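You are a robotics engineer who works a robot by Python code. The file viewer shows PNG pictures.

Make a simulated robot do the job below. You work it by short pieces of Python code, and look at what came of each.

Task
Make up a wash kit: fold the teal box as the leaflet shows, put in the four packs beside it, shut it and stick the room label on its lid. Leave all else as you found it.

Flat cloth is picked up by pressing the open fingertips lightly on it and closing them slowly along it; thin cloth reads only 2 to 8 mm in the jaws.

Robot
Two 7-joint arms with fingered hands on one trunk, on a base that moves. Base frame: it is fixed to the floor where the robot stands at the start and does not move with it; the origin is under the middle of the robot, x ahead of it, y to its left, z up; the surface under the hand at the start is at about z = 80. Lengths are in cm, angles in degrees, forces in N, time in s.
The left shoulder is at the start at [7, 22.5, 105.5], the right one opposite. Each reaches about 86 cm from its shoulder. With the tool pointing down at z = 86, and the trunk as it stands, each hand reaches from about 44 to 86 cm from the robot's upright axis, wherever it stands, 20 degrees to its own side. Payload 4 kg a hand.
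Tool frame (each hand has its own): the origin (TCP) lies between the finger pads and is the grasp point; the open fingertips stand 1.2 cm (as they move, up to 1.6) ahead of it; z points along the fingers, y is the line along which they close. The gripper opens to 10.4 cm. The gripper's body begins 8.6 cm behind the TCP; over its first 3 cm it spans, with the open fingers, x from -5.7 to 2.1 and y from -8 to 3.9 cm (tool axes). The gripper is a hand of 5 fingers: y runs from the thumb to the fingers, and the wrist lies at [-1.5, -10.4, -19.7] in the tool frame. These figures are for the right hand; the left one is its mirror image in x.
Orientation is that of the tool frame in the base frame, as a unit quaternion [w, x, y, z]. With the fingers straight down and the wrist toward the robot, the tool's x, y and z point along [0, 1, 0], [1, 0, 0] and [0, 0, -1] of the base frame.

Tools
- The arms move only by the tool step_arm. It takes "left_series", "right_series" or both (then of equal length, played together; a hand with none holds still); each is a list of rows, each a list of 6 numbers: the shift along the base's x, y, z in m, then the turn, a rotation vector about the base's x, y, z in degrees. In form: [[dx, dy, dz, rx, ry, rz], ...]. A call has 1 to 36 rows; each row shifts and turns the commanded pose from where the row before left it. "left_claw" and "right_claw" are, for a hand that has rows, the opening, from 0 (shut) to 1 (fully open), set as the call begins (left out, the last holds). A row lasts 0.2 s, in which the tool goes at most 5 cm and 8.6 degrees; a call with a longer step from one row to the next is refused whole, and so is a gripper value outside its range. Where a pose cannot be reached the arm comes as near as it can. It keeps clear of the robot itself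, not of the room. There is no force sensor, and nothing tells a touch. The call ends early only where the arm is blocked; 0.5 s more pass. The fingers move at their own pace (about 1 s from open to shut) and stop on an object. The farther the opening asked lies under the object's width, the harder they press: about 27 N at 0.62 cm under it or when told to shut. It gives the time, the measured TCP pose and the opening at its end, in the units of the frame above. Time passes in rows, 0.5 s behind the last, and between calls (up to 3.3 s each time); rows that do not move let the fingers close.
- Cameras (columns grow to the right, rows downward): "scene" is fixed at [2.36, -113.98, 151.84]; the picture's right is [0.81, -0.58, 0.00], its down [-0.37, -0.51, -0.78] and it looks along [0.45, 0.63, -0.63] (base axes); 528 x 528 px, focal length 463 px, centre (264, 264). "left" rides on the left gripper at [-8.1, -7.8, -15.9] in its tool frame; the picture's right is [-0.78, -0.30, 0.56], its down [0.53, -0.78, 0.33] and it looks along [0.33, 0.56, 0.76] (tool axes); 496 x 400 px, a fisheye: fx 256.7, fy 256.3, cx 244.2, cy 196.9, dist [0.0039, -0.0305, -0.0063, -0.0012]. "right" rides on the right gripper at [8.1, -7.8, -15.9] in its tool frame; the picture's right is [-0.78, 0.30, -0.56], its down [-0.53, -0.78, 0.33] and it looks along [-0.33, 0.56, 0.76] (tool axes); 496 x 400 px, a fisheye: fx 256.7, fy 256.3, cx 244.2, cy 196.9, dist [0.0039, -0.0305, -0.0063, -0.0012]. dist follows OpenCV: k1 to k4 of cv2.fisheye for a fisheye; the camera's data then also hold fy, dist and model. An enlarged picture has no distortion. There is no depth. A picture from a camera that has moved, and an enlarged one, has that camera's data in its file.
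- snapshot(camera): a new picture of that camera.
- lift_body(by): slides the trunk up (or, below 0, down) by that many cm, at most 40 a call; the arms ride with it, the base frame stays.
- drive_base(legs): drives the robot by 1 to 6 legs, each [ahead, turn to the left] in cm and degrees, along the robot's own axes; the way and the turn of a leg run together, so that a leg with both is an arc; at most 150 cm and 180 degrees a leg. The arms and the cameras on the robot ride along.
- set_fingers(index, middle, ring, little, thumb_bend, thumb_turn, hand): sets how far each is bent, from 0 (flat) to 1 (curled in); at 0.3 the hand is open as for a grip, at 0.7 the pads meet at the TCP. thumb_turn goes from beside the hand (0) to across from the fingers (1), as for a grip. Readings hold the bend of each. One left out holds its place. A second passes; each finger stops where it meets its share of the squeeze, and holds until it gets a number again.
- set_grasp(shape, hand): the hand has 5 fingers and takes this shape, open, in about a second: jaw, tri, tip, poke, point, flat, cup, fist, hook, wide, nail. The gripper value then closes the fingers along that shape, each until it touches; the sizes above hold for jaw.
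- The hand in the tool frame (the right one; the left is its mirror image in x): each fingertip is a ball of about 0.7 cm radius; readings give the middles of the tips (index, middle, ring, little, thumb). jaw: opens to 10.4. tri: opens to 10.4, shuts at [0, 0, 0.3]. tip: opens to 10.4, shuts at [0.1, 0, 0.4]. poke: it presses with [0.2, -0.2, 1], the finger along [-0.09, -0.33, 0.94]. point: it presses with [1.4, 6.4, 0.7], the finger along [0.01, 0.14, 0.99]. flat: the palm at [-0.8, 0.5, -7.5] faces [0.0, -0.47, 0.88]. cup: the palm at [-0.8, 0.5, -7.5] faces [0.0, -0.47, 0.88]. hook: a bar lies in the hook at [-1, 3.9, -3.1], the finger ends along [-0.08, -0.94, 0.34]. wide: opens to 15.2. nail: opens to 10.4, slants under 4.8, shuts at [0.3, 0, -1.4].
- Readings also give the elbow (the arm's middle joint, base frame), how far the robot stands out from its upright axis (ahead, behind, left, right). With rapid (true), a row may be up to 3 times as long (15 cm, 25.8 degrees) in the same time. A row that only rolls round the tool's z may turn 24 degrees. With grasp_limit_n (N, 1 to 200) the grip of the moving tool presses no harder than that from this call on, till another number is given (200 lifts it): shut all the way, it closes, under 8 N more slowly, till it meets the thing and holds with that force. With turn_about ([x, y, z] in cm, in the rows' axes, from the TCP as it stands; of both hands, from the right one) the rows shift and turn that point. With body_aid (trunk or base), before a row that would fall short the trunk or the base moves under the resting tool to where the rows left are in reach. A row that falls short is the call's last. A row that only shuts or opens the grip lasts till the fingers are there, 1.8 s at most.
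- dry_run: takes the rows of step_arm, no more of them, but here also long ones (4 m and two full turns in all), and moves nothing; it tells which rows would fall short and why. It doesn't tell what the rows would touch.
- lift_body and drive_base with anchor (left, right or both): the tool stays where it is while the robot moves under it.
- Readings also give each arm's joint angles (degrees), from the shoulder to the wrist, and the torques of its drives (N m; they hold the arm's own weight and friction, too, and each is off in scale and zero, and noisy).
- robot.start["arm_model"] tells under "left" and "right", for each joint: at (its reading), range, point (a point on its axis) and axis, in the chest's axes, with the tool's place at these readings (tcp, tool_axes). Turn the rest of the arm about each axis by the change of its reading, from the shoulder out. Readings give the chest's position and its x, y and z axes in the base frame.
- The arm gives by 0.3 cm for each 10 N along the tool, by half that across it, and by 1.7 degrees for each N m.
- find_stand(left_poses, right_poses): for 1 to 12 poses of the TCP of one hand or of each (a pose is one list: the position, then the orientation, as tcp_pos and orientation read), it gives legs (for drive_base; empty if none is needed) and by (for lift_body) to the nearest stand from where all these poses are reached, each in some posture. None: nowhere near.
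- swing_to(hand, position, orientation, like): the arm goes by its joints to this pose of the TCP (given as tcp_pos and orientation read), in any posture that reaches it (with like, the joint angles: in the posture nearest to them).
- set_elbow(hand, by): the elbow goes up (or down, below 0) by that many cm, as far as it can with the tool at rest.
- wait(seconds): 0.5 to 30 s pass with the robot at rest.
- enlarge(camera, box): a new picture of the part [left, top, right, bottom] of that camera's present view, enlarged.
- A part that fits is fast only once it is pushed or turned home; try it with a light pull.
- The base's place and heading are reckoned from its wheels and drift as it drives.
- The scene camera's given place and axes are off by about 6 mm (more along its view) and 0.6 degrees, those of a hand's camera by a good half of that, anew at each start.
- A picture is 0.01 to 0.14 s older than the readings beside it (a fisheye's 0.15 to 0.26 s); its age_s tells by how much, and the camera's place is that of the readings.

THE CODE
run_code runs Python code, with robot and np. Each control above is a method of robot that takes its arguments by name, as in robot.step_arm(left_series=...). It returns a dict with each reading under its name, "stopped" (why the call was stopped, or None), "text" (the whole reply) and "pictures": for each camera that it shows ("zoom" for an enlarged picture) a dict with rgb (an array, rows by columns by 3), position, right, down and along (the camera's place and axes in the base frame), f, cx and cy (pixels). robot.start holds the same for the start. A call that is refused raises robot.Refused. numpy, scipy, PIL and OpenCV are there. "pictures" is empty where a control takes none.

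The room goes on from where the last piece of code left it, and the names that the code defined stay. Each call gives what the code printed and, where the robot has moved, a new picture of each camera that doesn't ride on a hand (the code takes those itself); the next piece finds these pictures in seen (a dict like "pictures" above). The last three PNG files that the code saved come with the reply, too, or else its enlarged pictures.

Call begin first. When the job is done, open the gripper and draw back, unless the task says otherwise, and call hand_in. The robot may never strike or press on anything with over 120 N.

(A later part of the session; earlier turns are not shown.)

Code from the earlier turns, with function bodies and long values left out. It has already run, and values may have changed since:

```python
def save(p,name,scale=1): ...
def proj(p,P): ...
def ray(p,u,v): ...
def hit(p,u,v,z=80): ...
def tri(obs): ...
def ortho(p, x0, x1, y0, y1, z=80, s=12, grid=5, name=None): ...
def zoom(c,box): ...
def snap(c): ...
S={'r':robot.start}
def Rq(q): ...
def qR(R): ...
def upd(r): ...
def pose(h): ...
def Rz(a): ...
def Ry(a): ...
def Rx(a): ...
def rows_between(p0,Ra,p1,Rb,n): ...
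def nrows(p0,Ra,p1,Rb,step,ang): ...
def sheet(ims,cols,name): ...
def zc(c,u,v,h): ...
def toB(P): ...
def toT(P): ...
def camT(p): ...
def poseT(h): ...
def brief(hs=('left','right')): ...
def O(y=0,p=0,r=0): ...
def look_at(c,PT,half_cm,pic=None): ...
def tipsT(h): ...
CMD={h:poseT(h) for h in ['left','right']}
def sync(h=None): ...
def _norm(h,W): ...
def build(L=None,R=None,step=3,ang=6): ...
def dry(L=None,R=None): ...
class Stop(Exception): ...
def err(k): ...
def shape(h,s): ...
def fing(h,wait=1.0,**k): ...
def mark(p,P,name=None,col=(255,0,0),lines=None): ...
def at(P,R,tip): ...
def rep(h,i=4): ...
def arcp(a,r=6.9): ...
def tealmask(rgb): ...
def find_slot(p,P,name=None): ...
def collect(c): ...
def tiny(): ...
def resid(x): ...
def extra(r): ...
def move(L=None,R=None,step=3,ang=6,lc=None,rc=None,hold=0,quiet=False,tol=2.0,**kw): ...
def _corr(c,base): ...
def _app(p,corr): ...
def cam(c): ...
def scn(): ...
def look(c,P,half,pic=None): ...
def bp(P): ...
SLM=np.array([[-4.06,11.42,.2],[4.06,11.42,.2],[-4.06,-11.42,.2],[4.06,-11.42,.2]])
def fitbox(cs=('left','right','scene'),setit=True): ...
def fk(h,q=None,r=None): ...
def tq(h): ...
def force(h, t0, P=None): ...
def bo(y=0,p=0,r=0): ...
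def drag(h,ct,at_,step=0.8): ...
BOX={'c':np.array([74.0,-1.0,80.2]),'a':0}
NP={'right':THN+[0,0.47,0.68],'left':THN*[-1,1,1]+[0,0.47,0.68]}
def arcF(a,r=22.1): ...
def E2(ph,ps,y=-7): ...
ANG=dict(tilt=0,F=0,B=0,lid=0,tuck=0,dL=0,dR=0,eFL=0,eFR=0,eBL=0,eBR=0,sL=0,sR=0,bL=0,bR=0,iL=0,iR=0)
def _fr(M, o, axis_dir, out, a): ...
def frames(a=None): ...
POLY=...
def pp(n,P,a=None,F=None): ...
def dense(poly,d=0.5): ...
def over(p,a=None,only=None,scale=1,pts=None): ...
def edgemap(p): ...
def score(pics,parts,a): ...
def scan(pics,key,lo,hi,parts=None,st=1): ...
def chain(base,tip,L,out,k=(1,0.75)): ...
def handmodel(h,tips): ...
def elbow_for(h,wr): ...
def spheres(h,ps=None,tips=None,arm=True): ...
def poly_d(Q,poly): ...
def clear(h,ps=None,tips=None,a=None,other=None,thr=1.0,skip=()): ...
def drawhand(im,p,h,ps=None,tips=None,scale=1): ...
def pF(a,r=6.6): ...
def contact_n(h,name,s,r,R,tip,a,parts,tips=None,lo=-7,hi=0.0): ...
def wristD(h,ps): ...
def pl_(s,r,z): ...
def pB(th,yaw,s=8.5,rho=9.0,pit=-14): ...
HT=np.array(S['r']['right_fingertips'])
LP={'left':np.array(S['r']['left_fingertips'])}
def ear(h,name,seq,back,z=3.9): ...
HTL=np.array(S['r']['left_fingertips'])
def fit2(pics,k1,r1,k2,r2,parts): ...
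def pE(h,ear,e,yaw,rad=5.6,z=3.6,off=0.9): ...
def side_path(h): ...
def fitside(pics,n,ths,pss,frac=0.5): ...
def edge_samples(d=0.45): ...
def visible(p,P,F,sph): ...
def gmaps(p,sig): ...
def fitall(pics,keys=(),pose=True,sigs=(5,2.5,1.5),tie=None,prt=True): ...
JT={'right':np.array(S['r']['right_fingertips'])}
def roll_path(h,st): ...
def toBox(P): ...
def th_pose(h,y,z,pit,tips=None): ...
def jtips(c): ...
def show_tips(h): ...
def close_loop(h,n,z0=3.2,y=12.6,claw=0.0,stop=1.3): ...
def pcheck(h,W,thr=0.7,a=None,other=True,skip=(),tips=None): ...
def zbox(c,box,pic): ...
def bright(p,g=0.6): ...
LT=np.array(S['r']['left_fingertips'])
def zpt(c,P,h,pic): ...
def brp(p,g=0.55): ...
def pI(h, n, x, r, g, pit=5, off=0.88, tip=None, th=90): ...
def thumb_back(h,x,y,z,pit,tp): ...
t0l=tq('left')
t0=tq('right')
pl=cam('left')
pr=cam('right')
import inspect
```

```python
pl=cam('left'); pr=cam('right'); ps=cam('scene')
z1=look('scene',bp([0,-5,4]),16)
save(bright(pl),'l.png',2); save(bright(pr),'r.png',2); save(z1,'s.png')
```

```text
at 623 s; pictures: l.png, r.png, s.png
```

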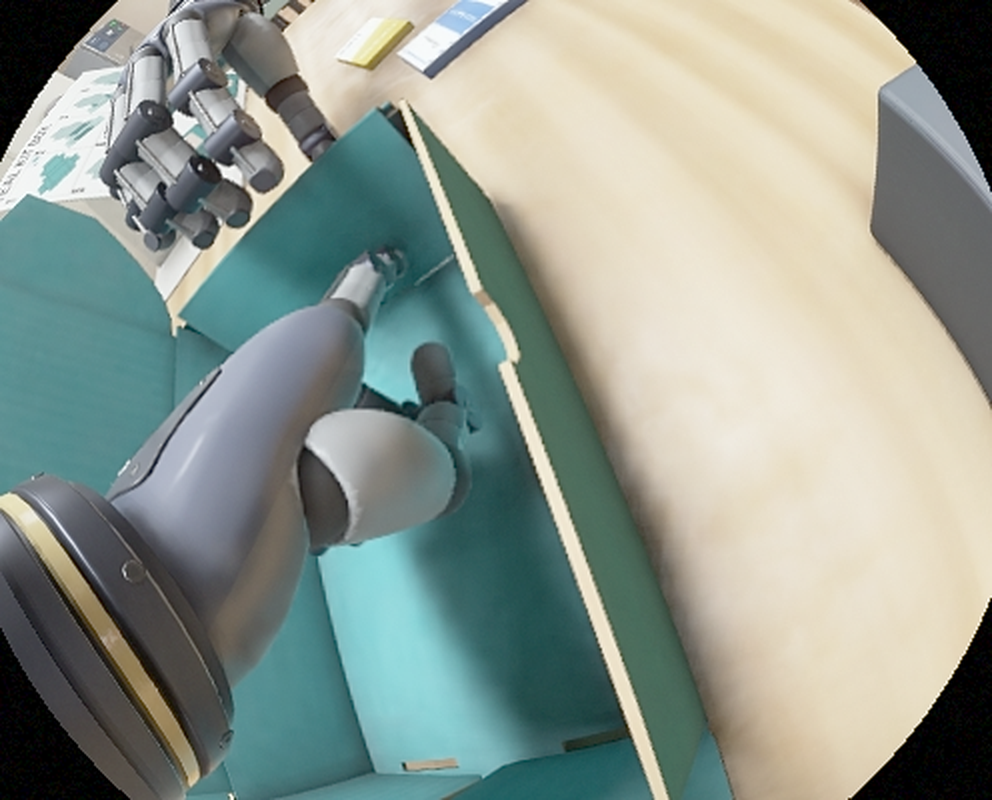

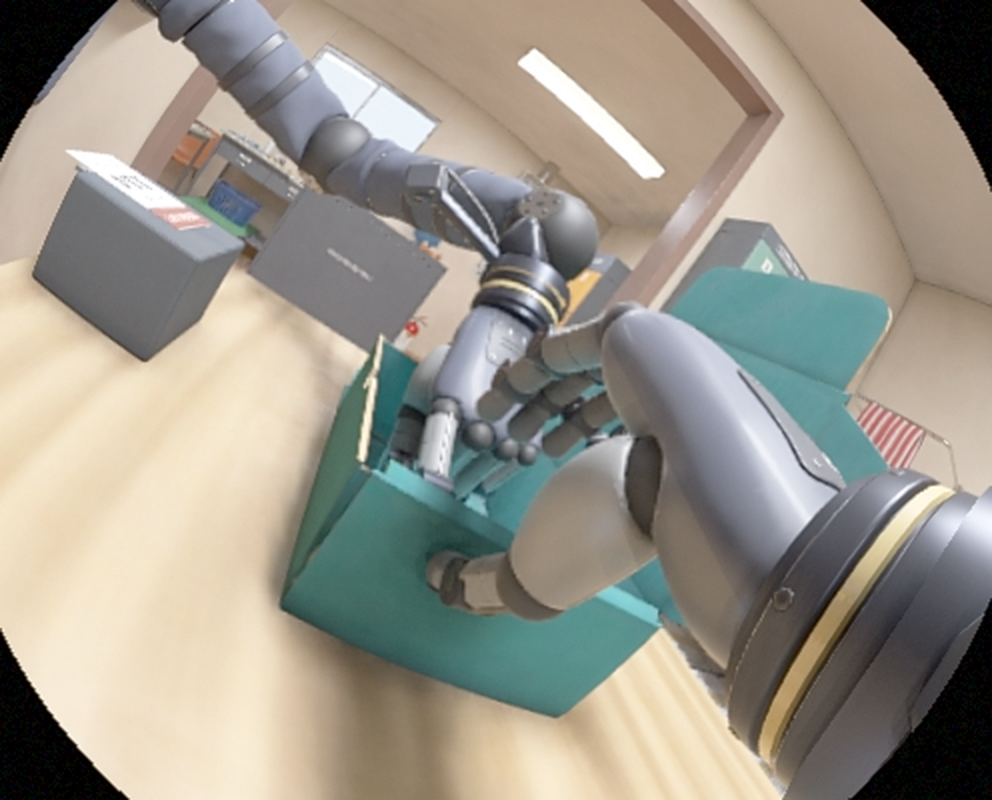

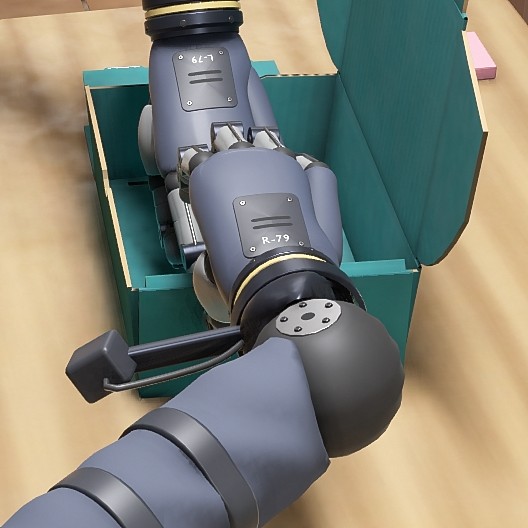

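```python
print(POLY.keys()); print(POLY['iR'],POLY['eFR'],POLY['sR'])
ps=scn()
z1=look('scene',bp([0,-4,4]),17); 
z2=look('left',bp([-4,-10.5,1]),4,pl)
z3=look('left',bp([-5,-11.5,7.5]),4,pl)
z4=look('right',bp([-6,-11.5,7.5]),4,pr)
z5=look('right',bp([6,-11.5,7.5]),4,pr)
z6=look('scene',bp([-6,-11.5,6]),5)
z7=look('scene',bp([6,-11.5,6]),5)
sheet([bright(z2),bright(z3),bright(z4),bright(z5),bright(z6),bright(z7)],3,'a.png')
```

```text
dict_keys(['floor', 'F', 'B', 'lid', 'tuck', 'eFL', 'eBL', 'dL', 'sL', 'bL', 'iL', 'eFR', 'eBR', 'dR', 'sR', 'bR', 'iR'])
[(-7.35, 0), (-7.0, 7.2), (7.0, 7.2), (7.35, 0)] [(0.3, 0), (0.25, 7.0), (0.5, 7.25), (5.7, 7.25), (7.0, 4.6), (7.3, 0)] [(-7.7, 0), (-7.7, 7.6), (7.7, 7.6), (7.7, 0)]
at 623 s; pictures: a.png
```

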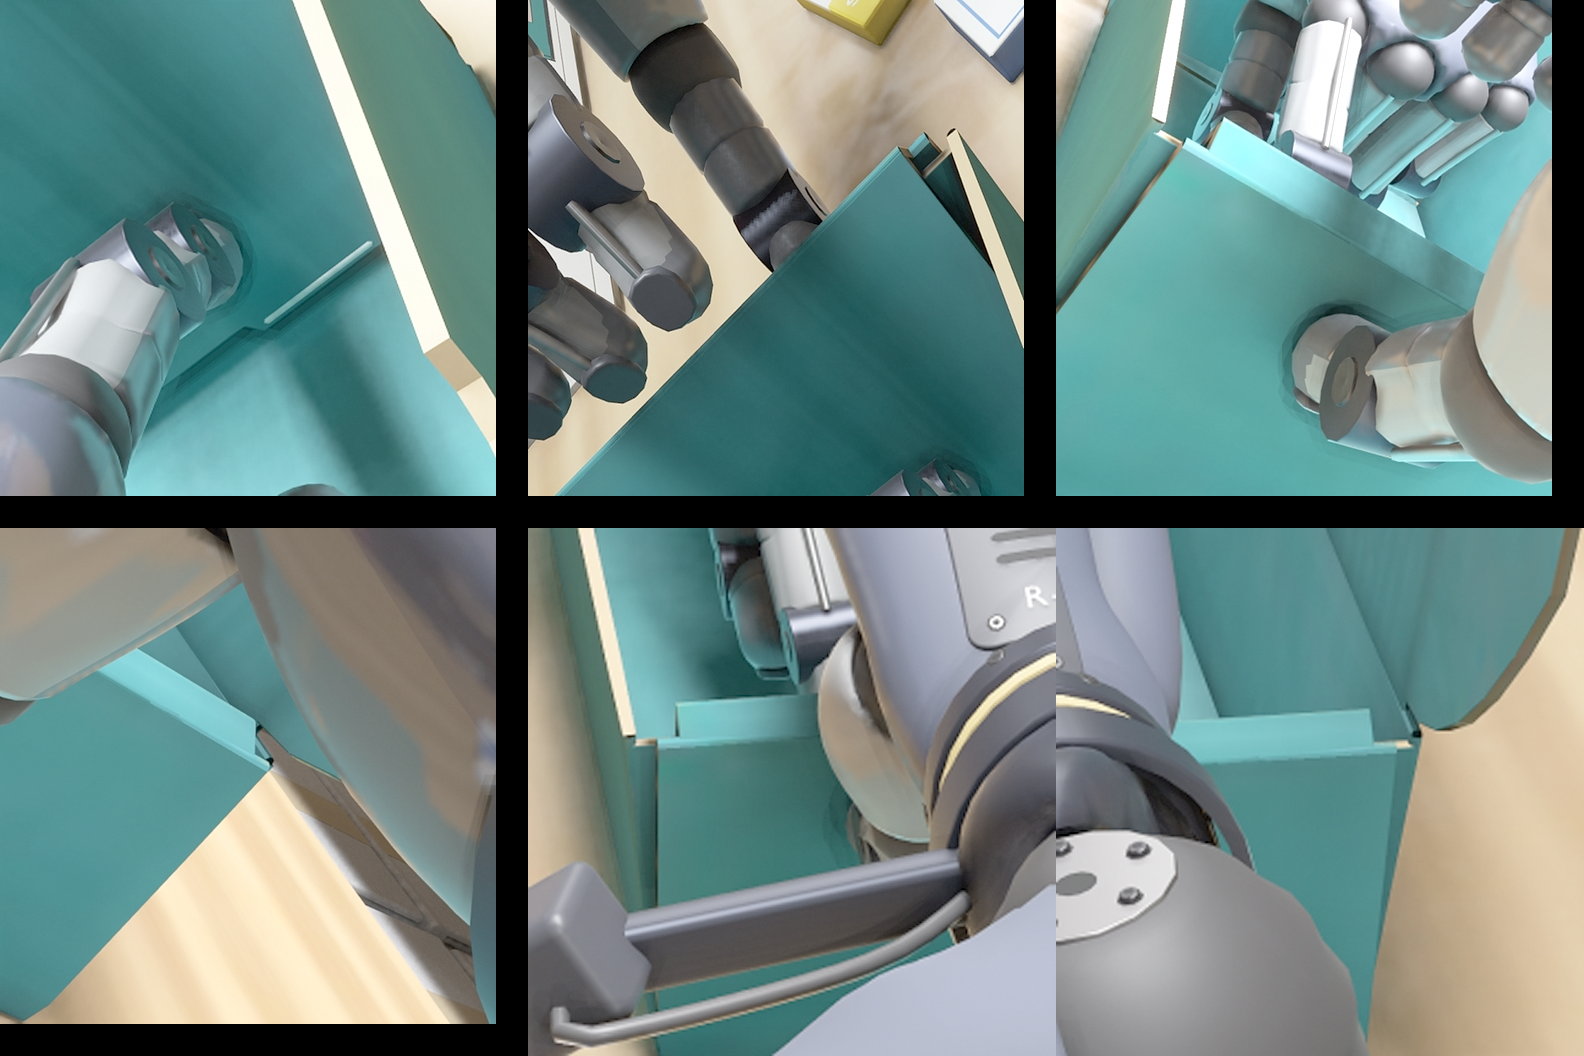

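```python
ANG['bR']=70; ANG['iR']=90
zs=look('scene',bp([0,0,6]),20)
fitall([zs,pl,pr],keys=['F','B','sR'])
fitall([zs,pl,pr,z3,z4,z5,z6,z7],keys=['F','B','sR','bR','iR'],sigs=(2.5,1.5))
on=['F','B','sR','bR','iR','eFR','eBR']
sheet([over(brp(z),only=on) for z in (z2,z3,z4,z5,z6,z7)],3,'a.png')
for h in ('left','right'): print(h,np.round(toBox(tipsT(h)),2))
print(toBox(pl['position']),toBox(pr['position']),toBox(ps['position']))
```

```text
box [73.91  0.25] -5.29 {'F': np.float64(84.6), 'B': np.float64(84.4), 'sR': np.float64(87.3)}
box [73.84  0.15] -5.43 {'F': np.float64(85.5), 'B': np.float64(84.4), 'sR': np.float64(88.8), 'bR': np.float64(54.4), 'iR': np.float64(73.9)}
left [[-3.44 -8.93  3.15]
 [-2.39  1.75  6.73]
 [-0.86  2.01  7.12]
 [ 0.52  2.24  7.67]
 [-4.12 -2.67  3.88]]
right [[ -4.19  -7.69  11.07]
 [ -2.47  -7.64  11.08]
 [ -0.9   -7.9   11.35]
 [  0.8   -8.49  12.37]
 [ -3.37 -12.87   5.98]]
[-11.83409166   7.05167654  17.15642224] [-11.28651629 -27.80219296  14.65146026] [ -18.20199668 -106.70725025   71.86190901]
at 623 s; pictures: a.png
```

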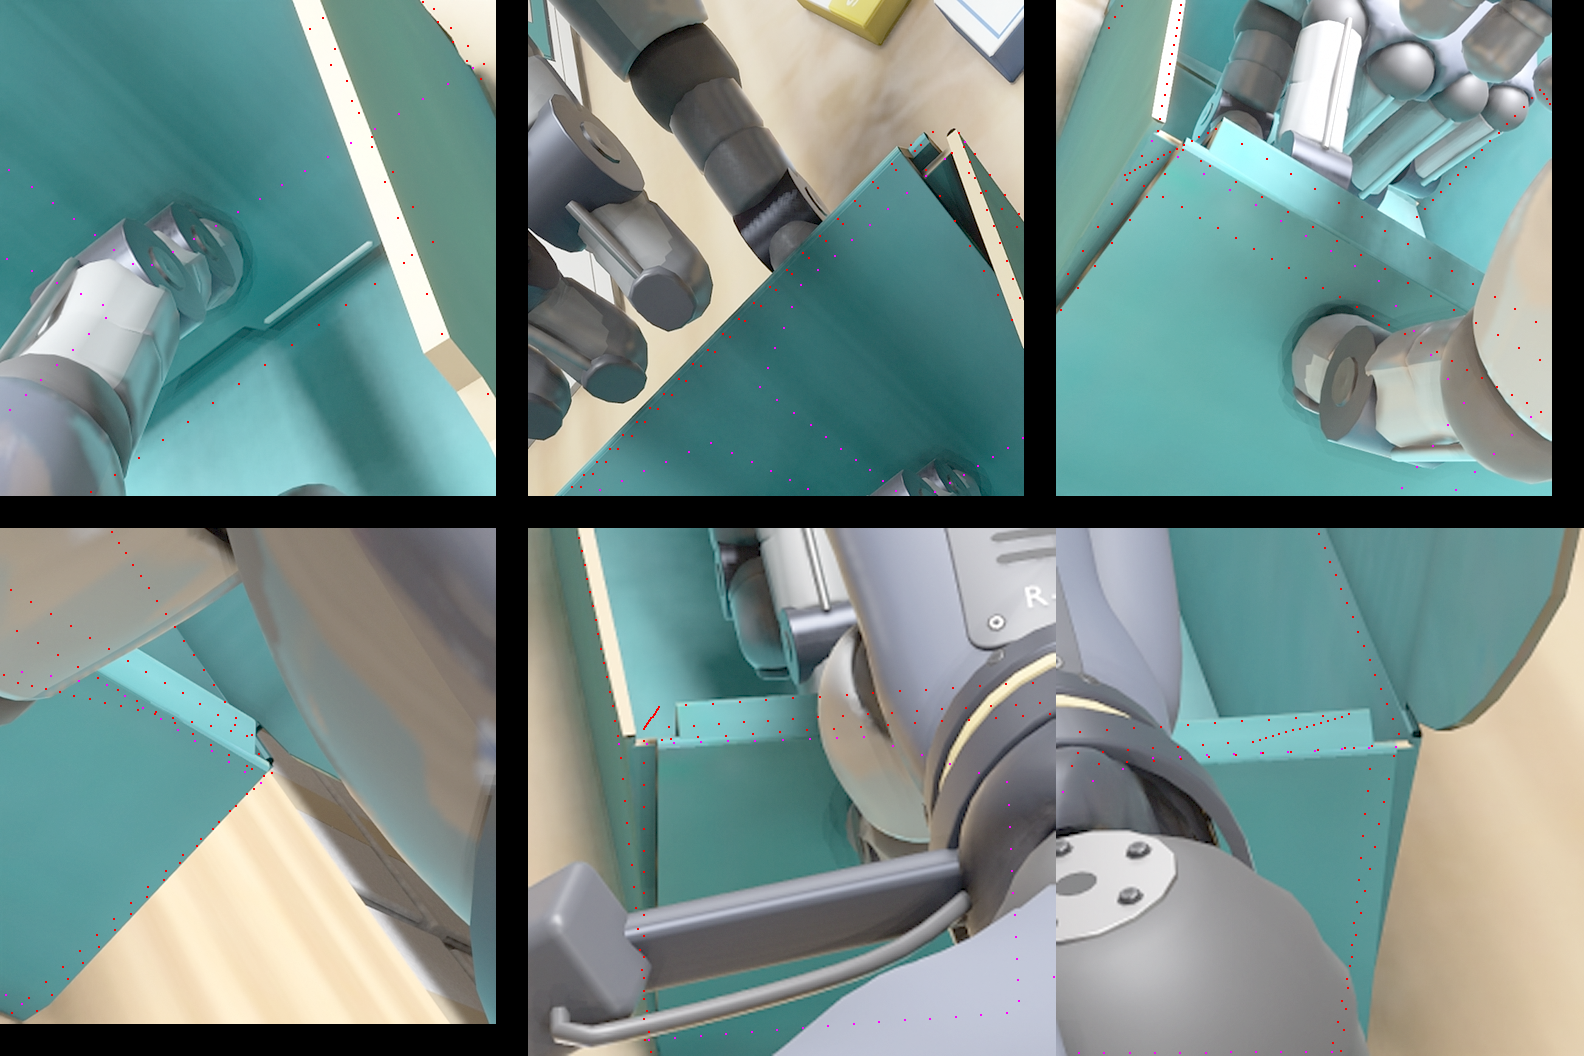

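```python
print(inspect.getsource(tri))
A=tri([(z4,137,150),(z6,150,209),(z3,399,133)]); B=tri([(z4,161,121),(z6,150,175),(z3,374,150)])
print(A,B)
za=look('left',bp([-7,-11.5,8]),1.3,pl); zb=look('right',bp([-7,-11.5,8]),1.3,pr); zc=look('scene',bp([-7,-11.5,8]),2.5)
sheet([brp(za),brp(zb),brp(zc)],3,'a.png')
```

```text
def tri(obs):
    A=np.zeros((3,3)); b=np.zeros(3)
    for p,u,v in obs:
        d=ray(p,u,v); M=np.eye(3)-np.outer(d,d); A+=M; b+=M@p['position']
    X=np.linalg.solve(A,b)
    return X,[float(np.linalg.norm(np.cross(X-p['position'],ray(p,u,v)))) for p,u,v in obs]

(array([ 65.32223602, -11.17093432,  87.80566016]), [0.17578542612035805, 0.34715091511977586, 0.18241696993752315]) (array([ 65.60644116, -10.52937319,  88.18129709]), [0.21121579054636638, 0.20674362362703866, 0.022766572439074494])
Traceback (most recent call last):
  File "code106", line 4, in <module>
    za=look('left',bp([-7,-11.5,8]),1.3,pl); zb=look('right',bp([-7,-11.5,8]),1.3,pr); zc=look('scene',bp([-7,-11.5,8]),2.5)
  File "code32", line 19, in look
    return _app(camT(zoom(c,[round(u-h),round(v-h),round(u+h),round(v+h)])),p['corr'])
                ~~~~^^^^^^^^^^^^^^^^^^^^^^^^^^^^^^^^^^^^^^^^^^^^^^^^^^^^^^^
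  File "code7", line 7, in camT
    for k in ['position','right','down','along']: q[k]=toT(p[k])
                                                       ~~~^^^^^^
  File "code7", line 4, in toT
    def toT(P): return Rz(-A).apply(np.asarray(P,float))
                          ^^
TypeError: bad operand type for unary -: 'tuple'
at 623 s; pictures: 949_zoom.png
```

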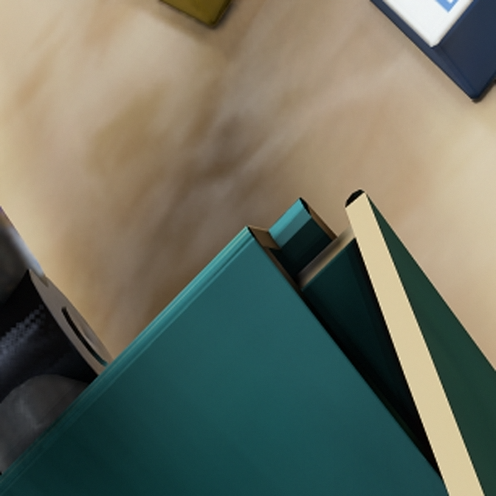

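```python
A=-22.5
import types
for n,f in list(globals().items()):
    if isinstance(f,types.FunctionType):
        co=f.__code__
        def allnames(co):
            s=set(co.co_names)
            for c in co.co_consts:
                if isinstance(c,types.CodeType): s|=allnames(c)
            return s
        s=allnames(co)
        for g in ('B','ps','pl','pr','on','zs','z1','z2','names','f','n'):
            if g in s: print(n,g)
za=look('left',bp([-7,-11.5,8]),1.3,pl); zb=look('right',bp([-7,-11.5,8]),1.3,pr); zc=look('scene',bp([-7,-11.5,8]),2.5)
sheet([brp(za),brp(zb),brp(zc)],3,'a.png')
```

```text
resid names
at 623 s; pictures: a.png
```

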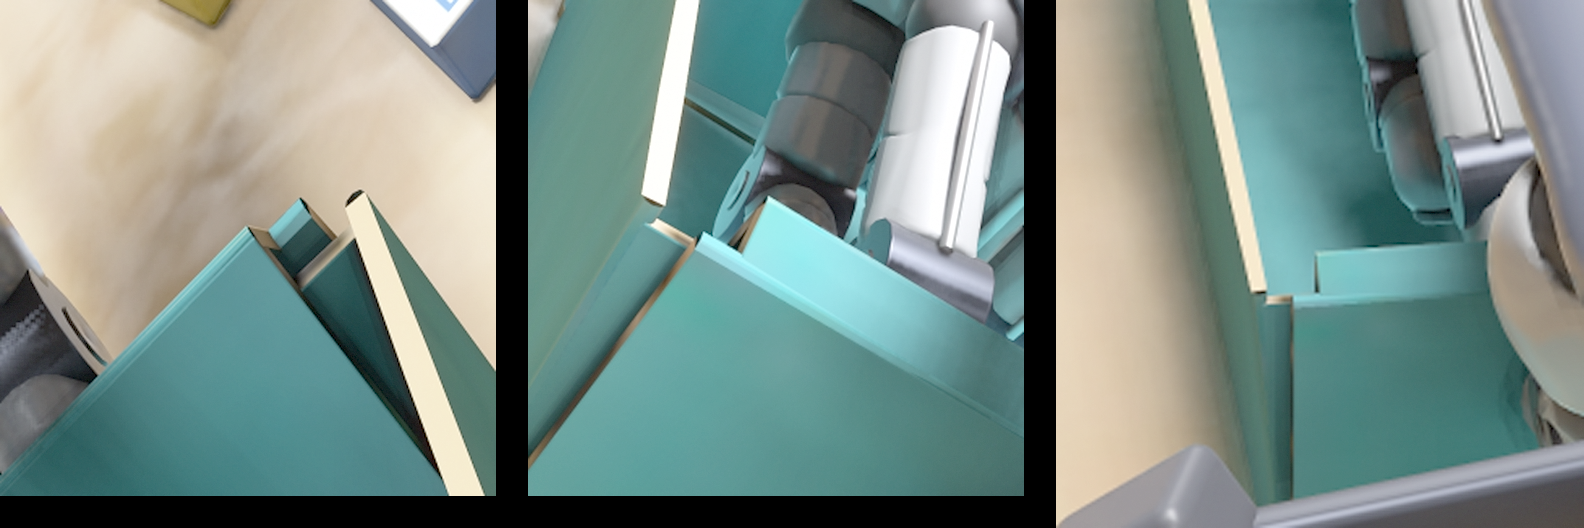

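```python
ANG.update(bR=65,iR=95,sR=89)
POLY['bR']=[(-7.0,0),(-7.0,0.65),(7.0,0.65),(7.0,0)]; POLY['bL']=POLY['bR']
print(robot.start['arm_model']['right']['joints'] if 'joints' in robot.start['arm_model']['right'] else robot.start['arm_model']['right'])
print(S['r']['right_bend'],S['r']['right_fingertips'])
tp=np.array(S['r']['right_fingertips'])[4]
Pth=tipsT('right')[4]
for pit in (-52,-60,-65):
    w=at(Pth,bo(90,pit),tp); print(pit,wristD('right',w),clear('right',w,other=spheres('left')))
    print(dry(R=[w]))
```

```text
{'at': [74.99, 63.16, -33.0, 111.46, -106.97, 104.73, -144.96], 'range': [[-66.0, 170.0], [-23.0, 147.0], [-147.0, 147.0], [2.0, 144.0], [-164.0, 164.0], [-115.0, 115.0], [-172.0, 172.0]], 'point': [[6.98, -15.49, 0.01], [6.98, -22.49, 0.01], [11.3, -31.33, -1.15], [22.75, -51.44, -2.47], [28.82, -47.42, 4.55], [38.92, -35.71, 18.88], [42.23, -35.71, 14.49]], 'axis': [[0.0, -1.0, 0.0001], [-0.2587, -0.0001, -0.9659], [0.4361, -0.8923, -0.1168], [-0.5819, -0.3786, 0.7197], [0.4792, 0.5553, 0.6797], [-0.4585, 0.8187, -0.3456], [0.6019, 0.0, -0.7986]], 'slides': [False, False, False, False, False, False, False], 'tcp': [49.37, -34.21, -0.85], 'tool_axes': [[-0.0001, 1.0, -0.0001], [1.0, 0.0001, 0.0001], [0.0001, -0.0001, -1.0]]}
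[0.48, 0.48, 0.49, 0.48, 0.49, 1.0] [[0.62, 3.59, 0.41], [-1.11, 3.6, 0.4], [-2.67, 3.57, -0.01], [-4.35, 3.84, -1.19], [-0.04, -3.69, 0.31]]
-52 47.9 th3/eFR:-0.0 th3/sR:0.0
every row is in reach
None
-60 48.8 th3/eFR:-0.0 th3/sR:0.0
every row is in reach
None
-65 49.4 th3/eFR:-0.0 th3/sR:0.0
every row is in reach
None
at 623 s; pictures: scene
```

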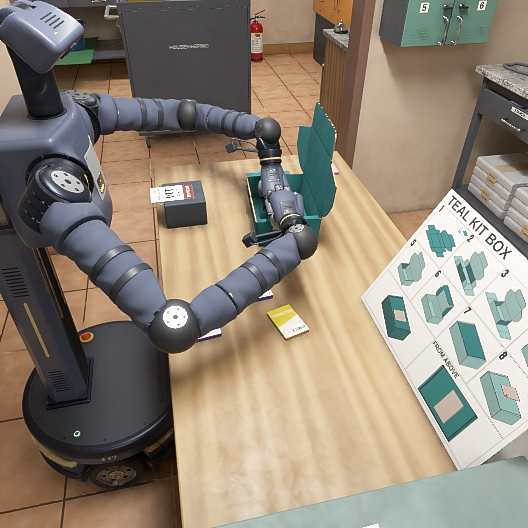

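```python
sync()
Pc=CMD['right'][0]+CMD['right'][1].apply(tp)
print(toBox(Pc))
w=at(Pc,bo(90,-60),tp); pcheck('right',[w],thr=1.5)
move(R=[w],step=1,ang=3,hold=1)
fing('right',wait=1.5,index=0.68,middle=0.68,ring=0.68)
print(np.round(toBox(tipsT('right')),2))
pl=cam('left'); pr=cam('right')
save(bright(pl),'l.png',2); save(bright(pr),'r.png',2); tiny()
```

```text
[ -3.37197499 -12.87274407   5.97597014]
check 3 [(-0.0, 'th3/eFR', 0), (0.0, 'th3/sR', 0), (1.1, 'th3/bR', 0), (1.2, 'th3/iR', 0), (3.3, 'th3/other-ix3', 0)]
R [ 69.47 -10.59  89.36] ypr [ 84.9 -59.9  -0.2] err [0.1  0.19 0.03] [-0.1 -0.1  0.1] j [38, 43, -37, 88, 147, -59, -84] elb [40, -44, 87]
right [0.68, 0.68, 0.68, 0.48, 0.55, 1.0] [[0.63, 1.01, 0.39], [-1.06, 1.0, 0.41], [-2.74, 0.96, 0.15], [-4.35, 3.84, -1.19], [0.03, -3.61, 0.37]]
[[ -3.97 -10.26  10.02]
 [ -2.28 -10.24  10.  ]
 [ -0.6  -10.49  10.1 ]
 [  1.01 -10.2   13.27]
 [ -3.35 -12.59   6.03]]
at 629 s; pictures: scene, l.png, r.png, t.png
```

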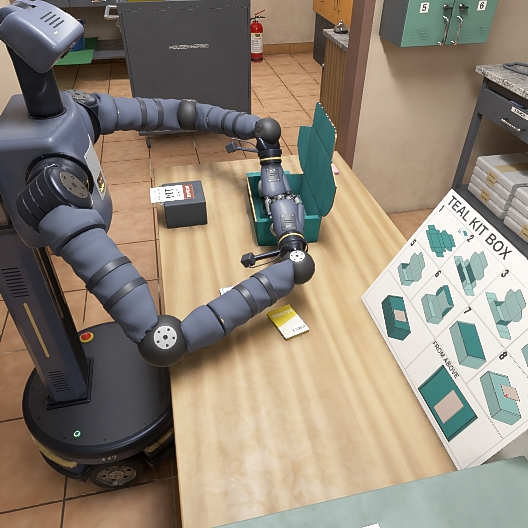

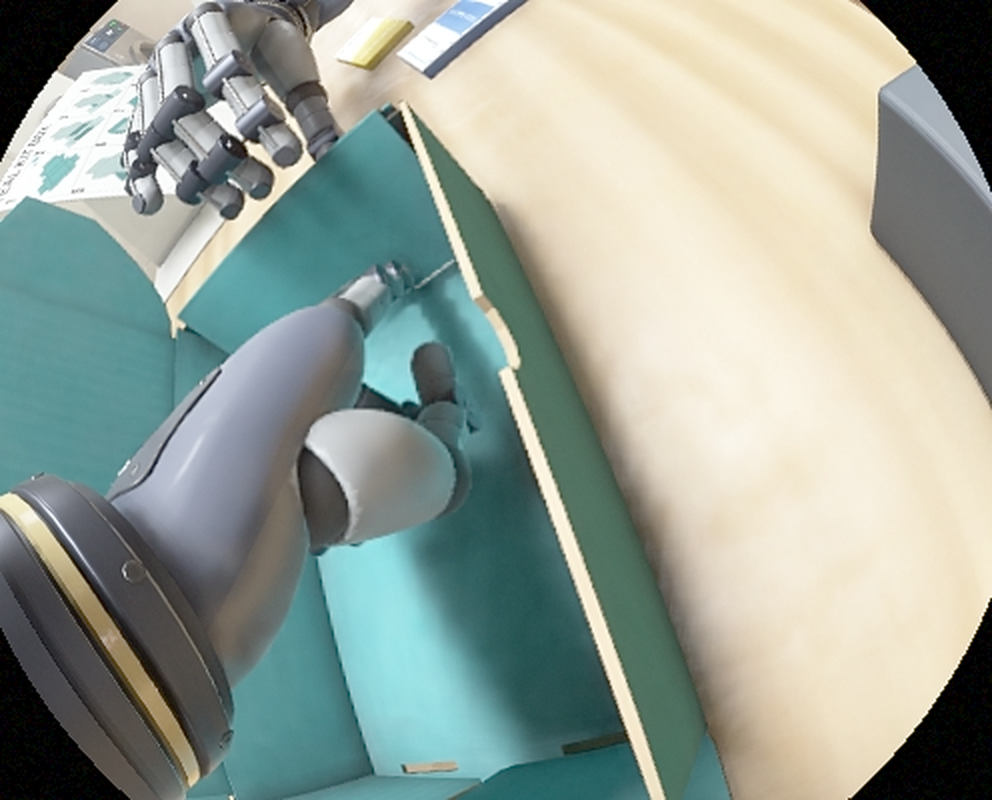

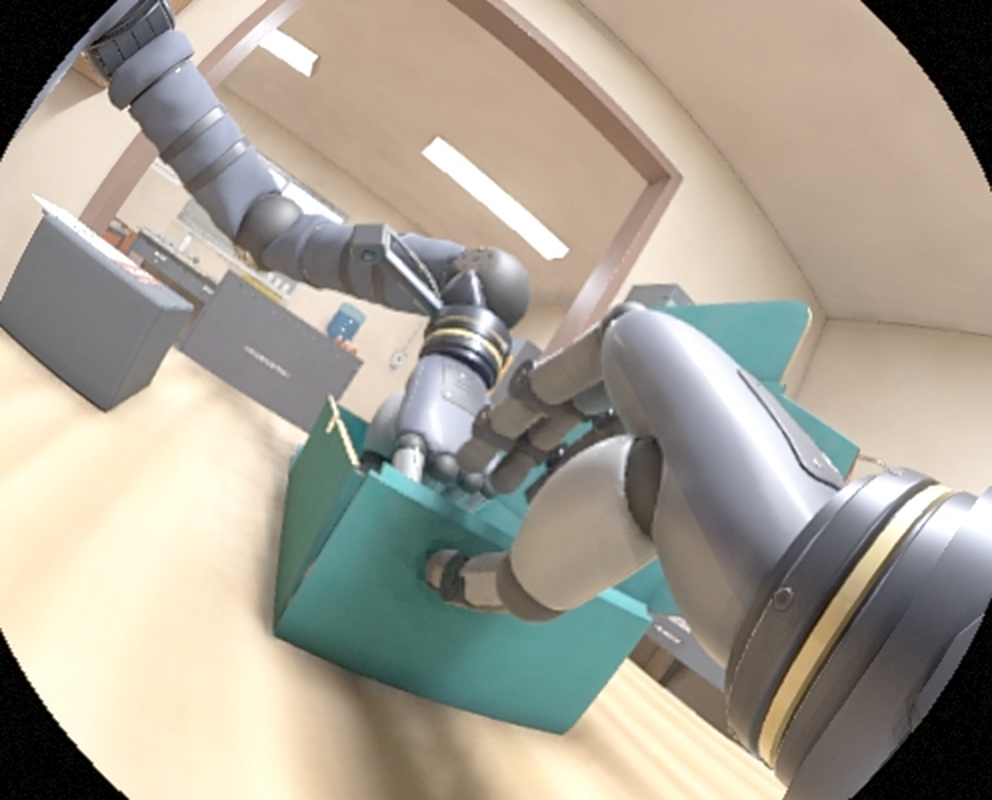

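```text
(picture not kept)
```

```python
print(S['r']['left_bend'],S['r']['left_fingertips'], np.round(toBox(tipsT('left')),2))
fing('right',wait=1.5,index=0.74,middle=0.74,ring=0.73)
print(np.round(toBox(tipsT('right')),2))
print(S['r']['left_bend'],S['r']['left_fingertips'])
pl=cam('left'); pr=cam('right')
z2=look('left',bp([-3,-10.5,1]),4,pl); z3=look('left',bp([-3,-11.5,8]),5,pl); z4=look('right',bp([-3,-11.5,8]),5,pr)
sheet([brp(z2),brp(z3),brp(z4)],3,'a.png')
```

```text
[0.0, 1.0, 1.0, 1.0, 1.0, 0.93] [[-0.97, 9.83, -2.88], [0.99, -0.74, -5.82], [2.54, -0.91, -6.19], [3.94, -1.09, -6.72], [-1.08, 3.78, -3.38]] [[-3.54 -8.65  2.79]
 [-2.36  1.71  6.73]
 [-0.83  1.96  7.12]
 [ 0.55  2.19  7.67]
 [-4.1  -2.7   3.86]]
right [0.74, 0.74, 0.73, 0.48, 0.55, 1.0] [[0.64, -0.15, -0.27], [-1.05, -0.06, -0.3], [-2.62, 0.04, -0.61], [-4.35, 3.84, -1.19], [0.03, -3.61, 0.37]]
[[ -3.99 -11.43   9.35]
 [ -2.3  -11.41   9.45]
 [ -0.73 -11.62   9.7 ]
 [  0.99 -10.22  13.28]
 [ -3.37 -12.61   6.04]]
[0.0, 1.0, 1.0, 1.0, 1.0, 0.93] [[-1.38, 9.82, -2.77], [0.99, -0.74, -5.82], [2.54, -0.91, -6.19], [3.94, -1.09, -6.72], [-1.08, 3.78, -3.38]]
at 632 s; pictures: scene, a.png
```

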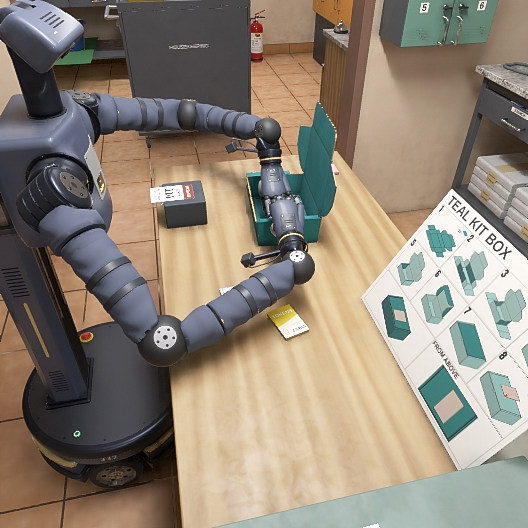

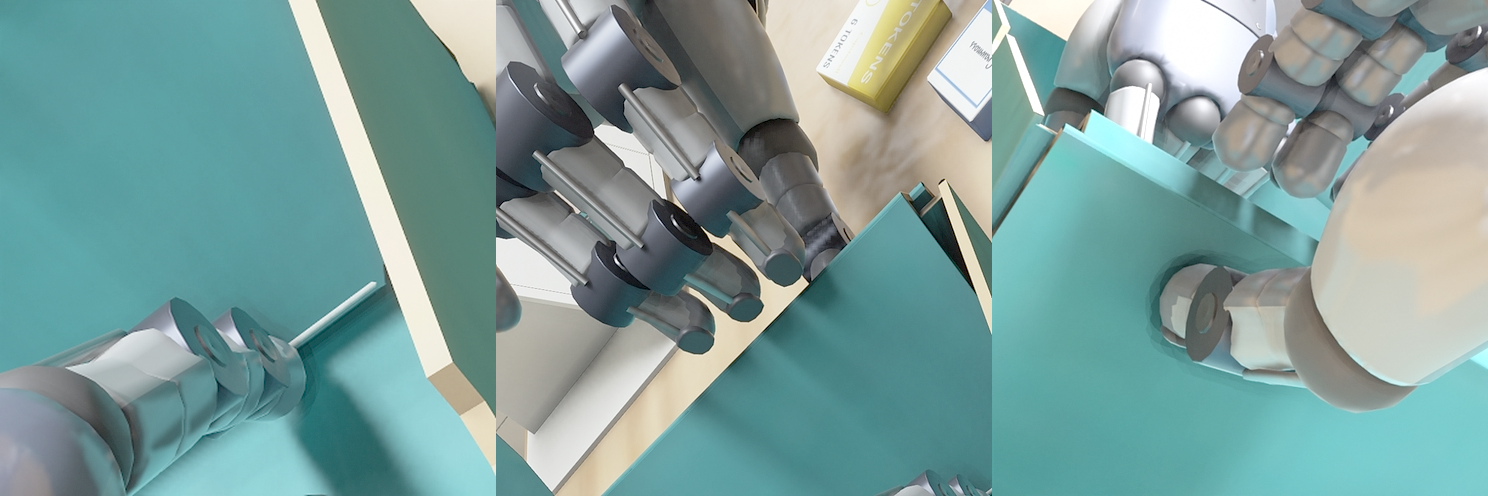

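```python
tL0=tq('left'); tR0=tq('right')
LT0=np.array([-1.2,9.82,-2.8])
print(toBox(CMD['left'][0]+CMD['left'][1].apply(LT0)))
def lpush(y,z,x=-3.5,pit=5): return at(bp([x,y,z]),bo(-85.3,pit),LT0)
def views(name='a.png',xs=-3):
    global pl,pr
    pl=cam('left'); pr=cam('right')
    a=look('left',bp([-4,-11,0.5]),2.5,pl); b=look('left',bp([-5,-11.5,8]),3.5,pl); c=look('right',bp([-4.5,-11.5,8]),3.5,pr)
    sheet([brp(a),brp(b),brp(c)],3,name); return a,b,c
move(L=[lpush(-9.6,2.7),lpush(-10.4,2.7)],step=0.5,hold=2)
print(force('left',tL0,tipsT('left')[0]),force('right',tR0,tipsT('right')[4]))
print(np.round(toBox(tipsT('left')[0]),2),np.round(toBox(tipsT('right')),2))
va=views()
```

```text
[-3.77903298 -8.62311751  2.74866484]
L [70.78  0.12 80.77] ypr [-90.7   5.4  -0.2] err [ 0.08 -0.02  0.  ] [0.4 0.2 0. ] j [75, 23, -75, 82, 94, -71, -36] elb [54, 34, 98]
[-0.1 -0.4  0.3] [ 0.1  1.3 -0.4]
[ -3.27 -10.26   2.32] [[ -3.96 -11.44   9.37]
 [ -2.27 -11.42   9.47]
 [ -0.7  -11.63   9.72]
 [  1.02 -10.22  13.3 ]
 [ -3.31 -12.73   5.97]]
at 634 s; pictures: scene, a.png
```

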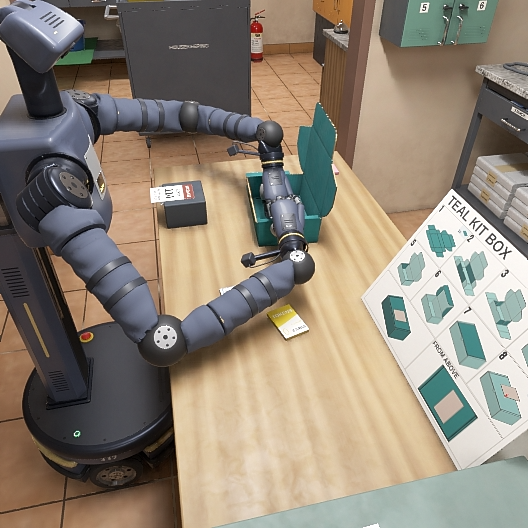

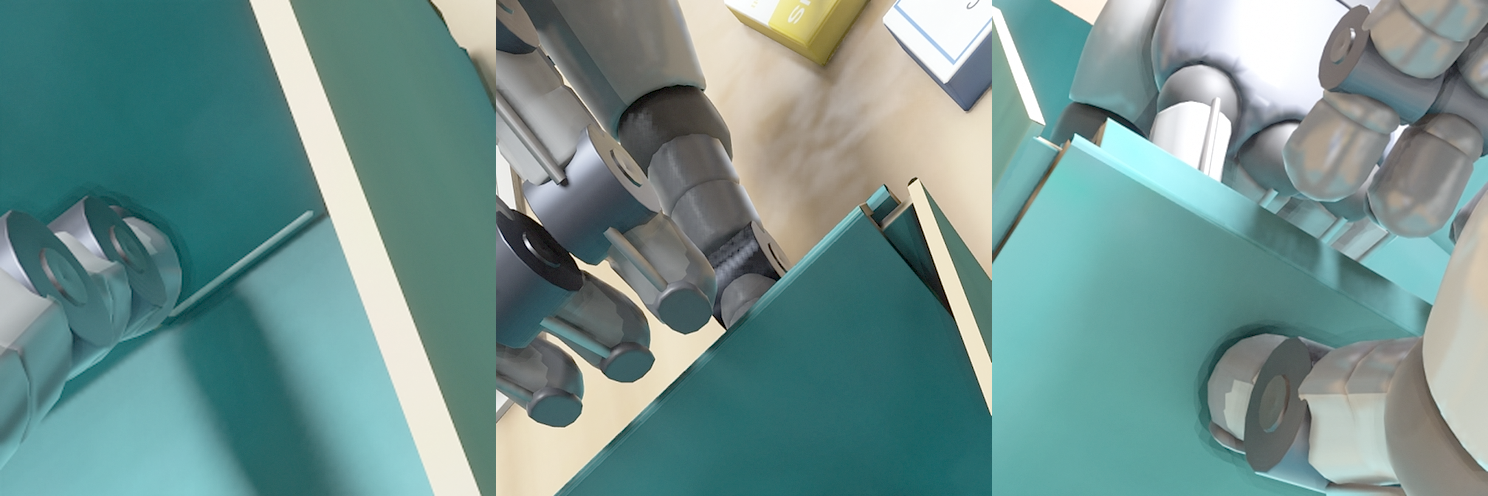

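```python
a_=va[0]
for uv in ((310,215),(172,317)):
    for z in (0.2,0.5,0.8): print(uv,z,np.round(toBox(hit(a_,*uv,80+z)),2))
print(SLM)
zs=look('scene',bp([0,0,6]),20)
fitall([zs,pl,pr],keys=['F','B','sR'],sigs=(2.5,1.5))
b_=look('left',bp([-4.06,11.42,0.2]),2.5,pl)
c_=look('left',bp([-4.06,-11.0,0.2]),1.2,pl)
sl=[bp([x,y,0.22]) for x in (-5.1,-3) for y in (-11.3,-11.55,11.3,11.55)]
sheet([over(brp(a_),only=[],pts=sl),over(brp(b_),only=[],pts=sl),over(brp(c_),only=[],pts=sl)],3,'a.png')
```

```text
(310, 215) 0.2 [ -4.81 -11.27   0.2 ]
(310, 215) 0.5 [ -4.93 -10.97   0.5 ]
(310, 215) 0.8 [ -5.05 -10.68   0.8 ]
(172, 317) 0.2 [ -2.47 -11.23   0.2 ]
(172, 317) 0.5 [ -2.63 -10.94   0.5 ]
(172, 317) 0.8 [ -2.79 -10.64   0.8 ]
[[ -4.06  11.42   0.2 ]
 [  4.06  11.42   0.2 ]
 [ -4.06 -11.42   0.2 ]
 [  4.06 -11.42   0.2 ]]
box [73.96  0.14] -5.29 {'F': np.float64(86.1), 'B': np.float64(84.4), 'sR': np.float64(88.5)}
at 634 s; pictures: a.png
```

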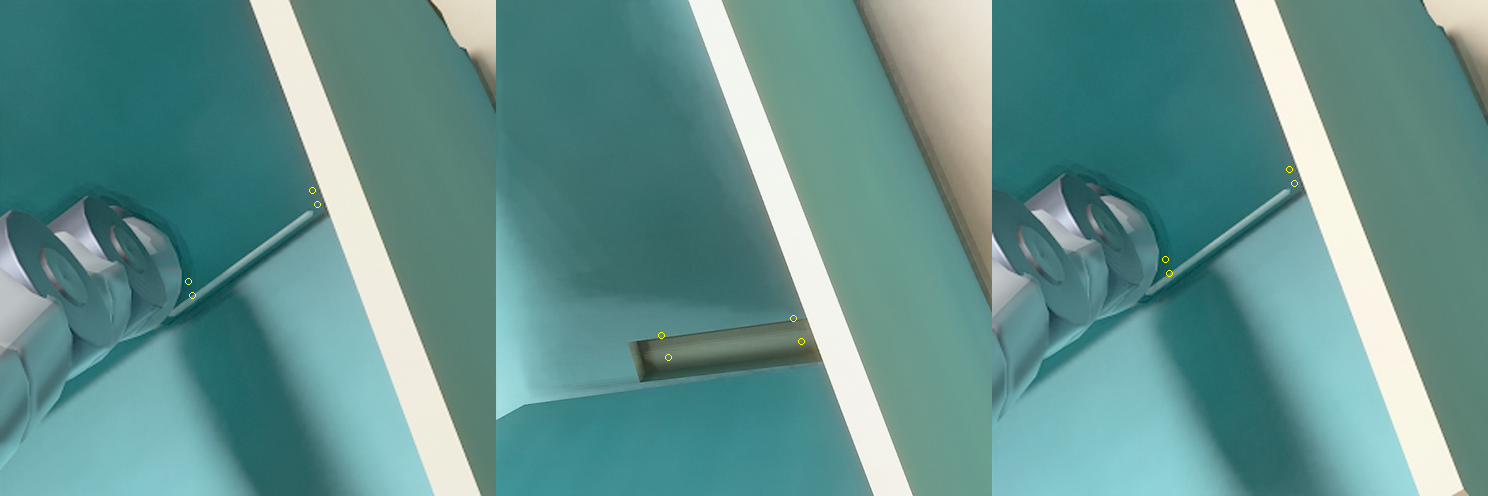

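```python
def nudge(h,d,step=0.3,hold=2,quiet=True):
    p,R=CMD[h]; w=(p+Rz(BOX['a']).apply(np.array(d,float)),R)
    return move(**{h[0].upper():[w]},step=step,hold=hold,quiet=quiet)
def stat():
    print('F L',force('left',tL0,tipsT('left')[0]),'R',force('right',tR0,tipsT('right')[1]))
    print('Ltip',np.round(toBox(tipsT('left')[0]),2),'Rtips',np.round(toBox(tipsT('right'))[[0,1,2,4]],2).tolist())
    for h in ('left','right'): print(h,'err',np.round(Rz(-BOX['a']).apply(poseT(h)[0]-CMD[h][0]),2))
nudge('left',[0,-0.6,0]); stat(); vb=views()
```

```text
F L [ 0.3 -2.2  1.1] R [-0.3  1.3 -0.1]
Ltip [ -2.68 -10.35   1.96] Rtips [[-4.07, -11.42, 9.37], [-2.38, -11.41, 9.46], [-0.81, -11.63, 9.7], [-3.43, -12.72, 5.97]]
left err [ 0.15  0.1  -0.19]
right err [0.12 0.17 0.03]
at 636 s; pictures: scene, a.png
```

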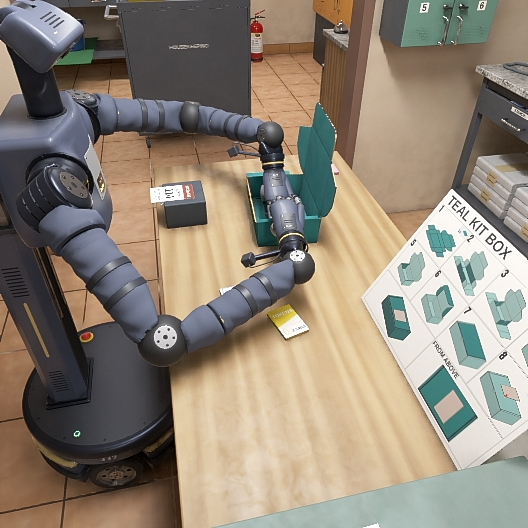

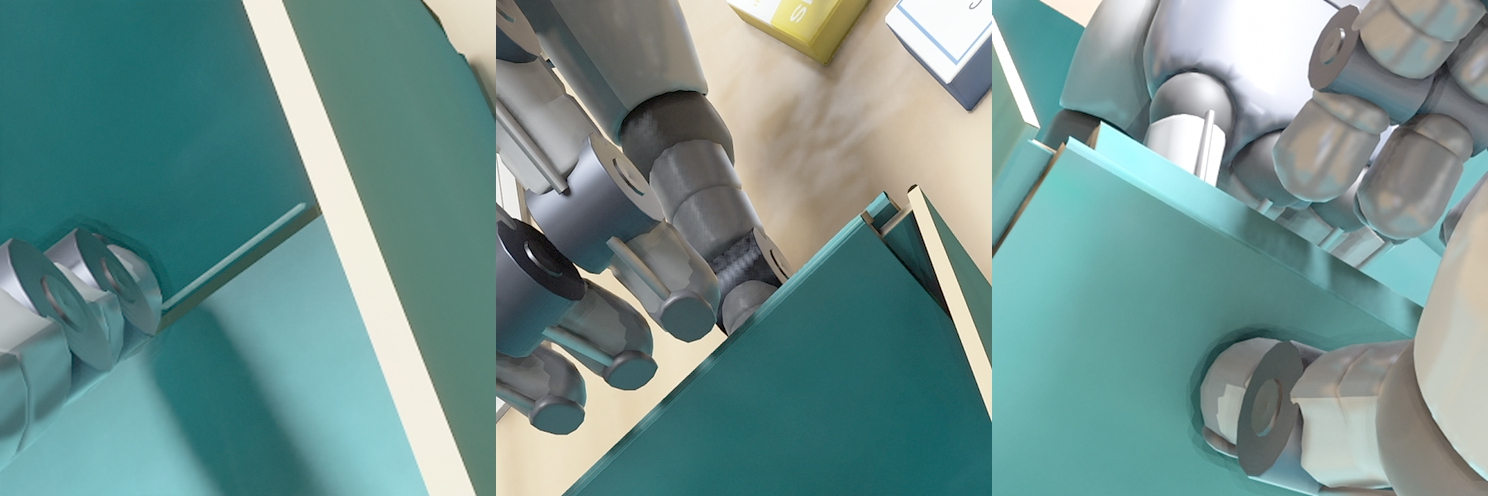

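```python
nudge('right',[0,0,-1.0]); stat(); vc=views('a.png')
nudge('right',[0,0,-0.5]); stat(); vd=views('b.png'); tiny()
```

```text
STOPPED: stopped in row 3 (right hand): the arm was blocked; the commanded pose is now the measured one
NOTE ['stopped in row 3 (right hand): the arm was blocked; the commanded pose is now the measured one']
R [ 69.64 -11.04  89.53] ypr [ 85.1 -59.4  -1. ] err [ 0.26 -0.26  1.2 ] [-0.6 -0.5 -0.3] j [40, 45, -40, 88, 150, -58, -86] elb [40, -45, 88]
Traceback (most recent call last):
  File "code114", line 1, in <module>
    nudge('right',[0,0,-1.0]); stat(); vc=views('a.png')
    ~~~~~^^^^^^^^^^^^^^^^^^^^
  File "code113", line 3, in nudge
    return move(**{h[0].upper():[w]},step=step,hold=hold,quiet=quiet)
  File "code31", line 25, in move
    raise Stop('move did not arrive')
Stop: move did not arrive
at 638 s; pictures: scene
```

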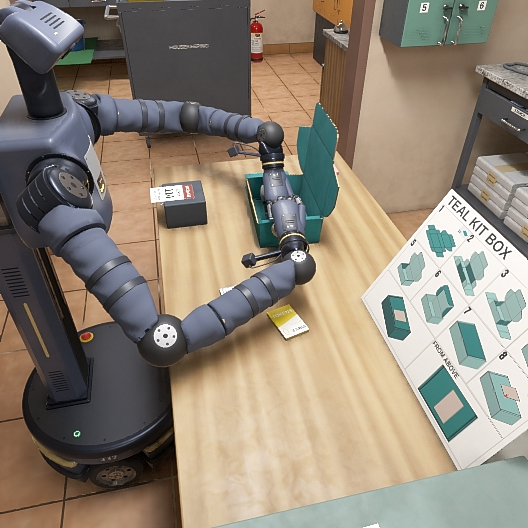

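```python
print(S['r']['text'][:1500]); stat(); vc=views('a.png')
print(clear('right',thr=2.5,other=spheres('left')))
save(bright(pl),'l.png',2); save(bright(pr),'r.png',2)
```

```text
time_s: 637.6
left_tcp_pos: [65.34, -27.32, 80.65]
left_orientation: [-0.046, 0.979, -0.201, 0.008]
left_grip_width: 4.61
left_shape: fingers
left_bend: [0.0, 1.0, 1.0, 1.0, 1.0, 0.93]
left_fingertips: [[-1.23, 9.63, -2.59], [0.99, -0.74, -5.82], [2.54, -0.91, -6.19], [3.94, -1.09, -6.72], [-1.08, 3.78, -3.38]]
left_joint angles: [75.4, 22.2, -75.0, 81.8, 93.3, -71.0, -35.5]
left_joint torques: [13.86, -1.5, 10.99, 1.16, 0.67, 1.19, 0.06]
left_elbow: [62.55, 9.87, 97.99]
right_tcp_pos: [60.11, -36.85, 89.53]
right_orientation: [0.125, 0.21, 0.843, 0.48]
right_grip_width: 2.04
right_shape: fingers
right_bend: [0.74, 0.74, 0.73, 0.48, 0.55, 1.0]
right_fingertips: [[0.64, -0.15, -0.27], [-1.05, -0.06, -0.3], [-2.62, 0.04, -0.61], [-4.35, 3.84, -1.19], [0.0, -3.74, 0.32]]
right_joint angles: [39.7, 45.0, -39.6, 87.9, 149.6, -58.5, -86.0]
right_joint torques: [9.73, 2.55, 6.81, 2.82, 1.53, -0.08, 0.07]
right_elbow: [19.76, -57.16, 87.7]
right joints allow a turn about the tool's z of: [60.0, -120.0]
trunk travel left (down, up): [-54.9, 39.1]
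robot x, y, heading: [15.21, -6.19, -22.8]
stands out: [61.1, 27.0, 40.6, 52.9]
chest position: [15.33, -6.43, 105.39]
chest axes: [[0.9229, -0.3851, -0.0002], [0.3851, 0.9229, 0.0001], [0.0002, -0.0001, 1.0]]
stopped in row 3 (right hand): the arm was blocked; the commanded pose is now the measured one
F L [ 0.4 -1.   0.9] R [-0.5  0.6  0.1]
Ltip [ -3.52 -10.55   2.33] Rtips [[-3.91, -11.83, 9.53], [-2.22, -11.83, 9.64], [-0.66, -12.05, 9.9], [-3.25, -13.15, 6.15]]
left err [ 0.16  0.24 -0.12]
right err [0. 0. 0.]
th3/sR:0.2 th3/eFR:0.3 ix3/bR:0.7 ix3/iR:0.7 mid3/bR:0.8 mid3/iR:0.8 ix3/sR:0.9 th3/bR:1.0 mid3/sR:1.1
at 638 s; pictures: a.png, l.png, r.png
```

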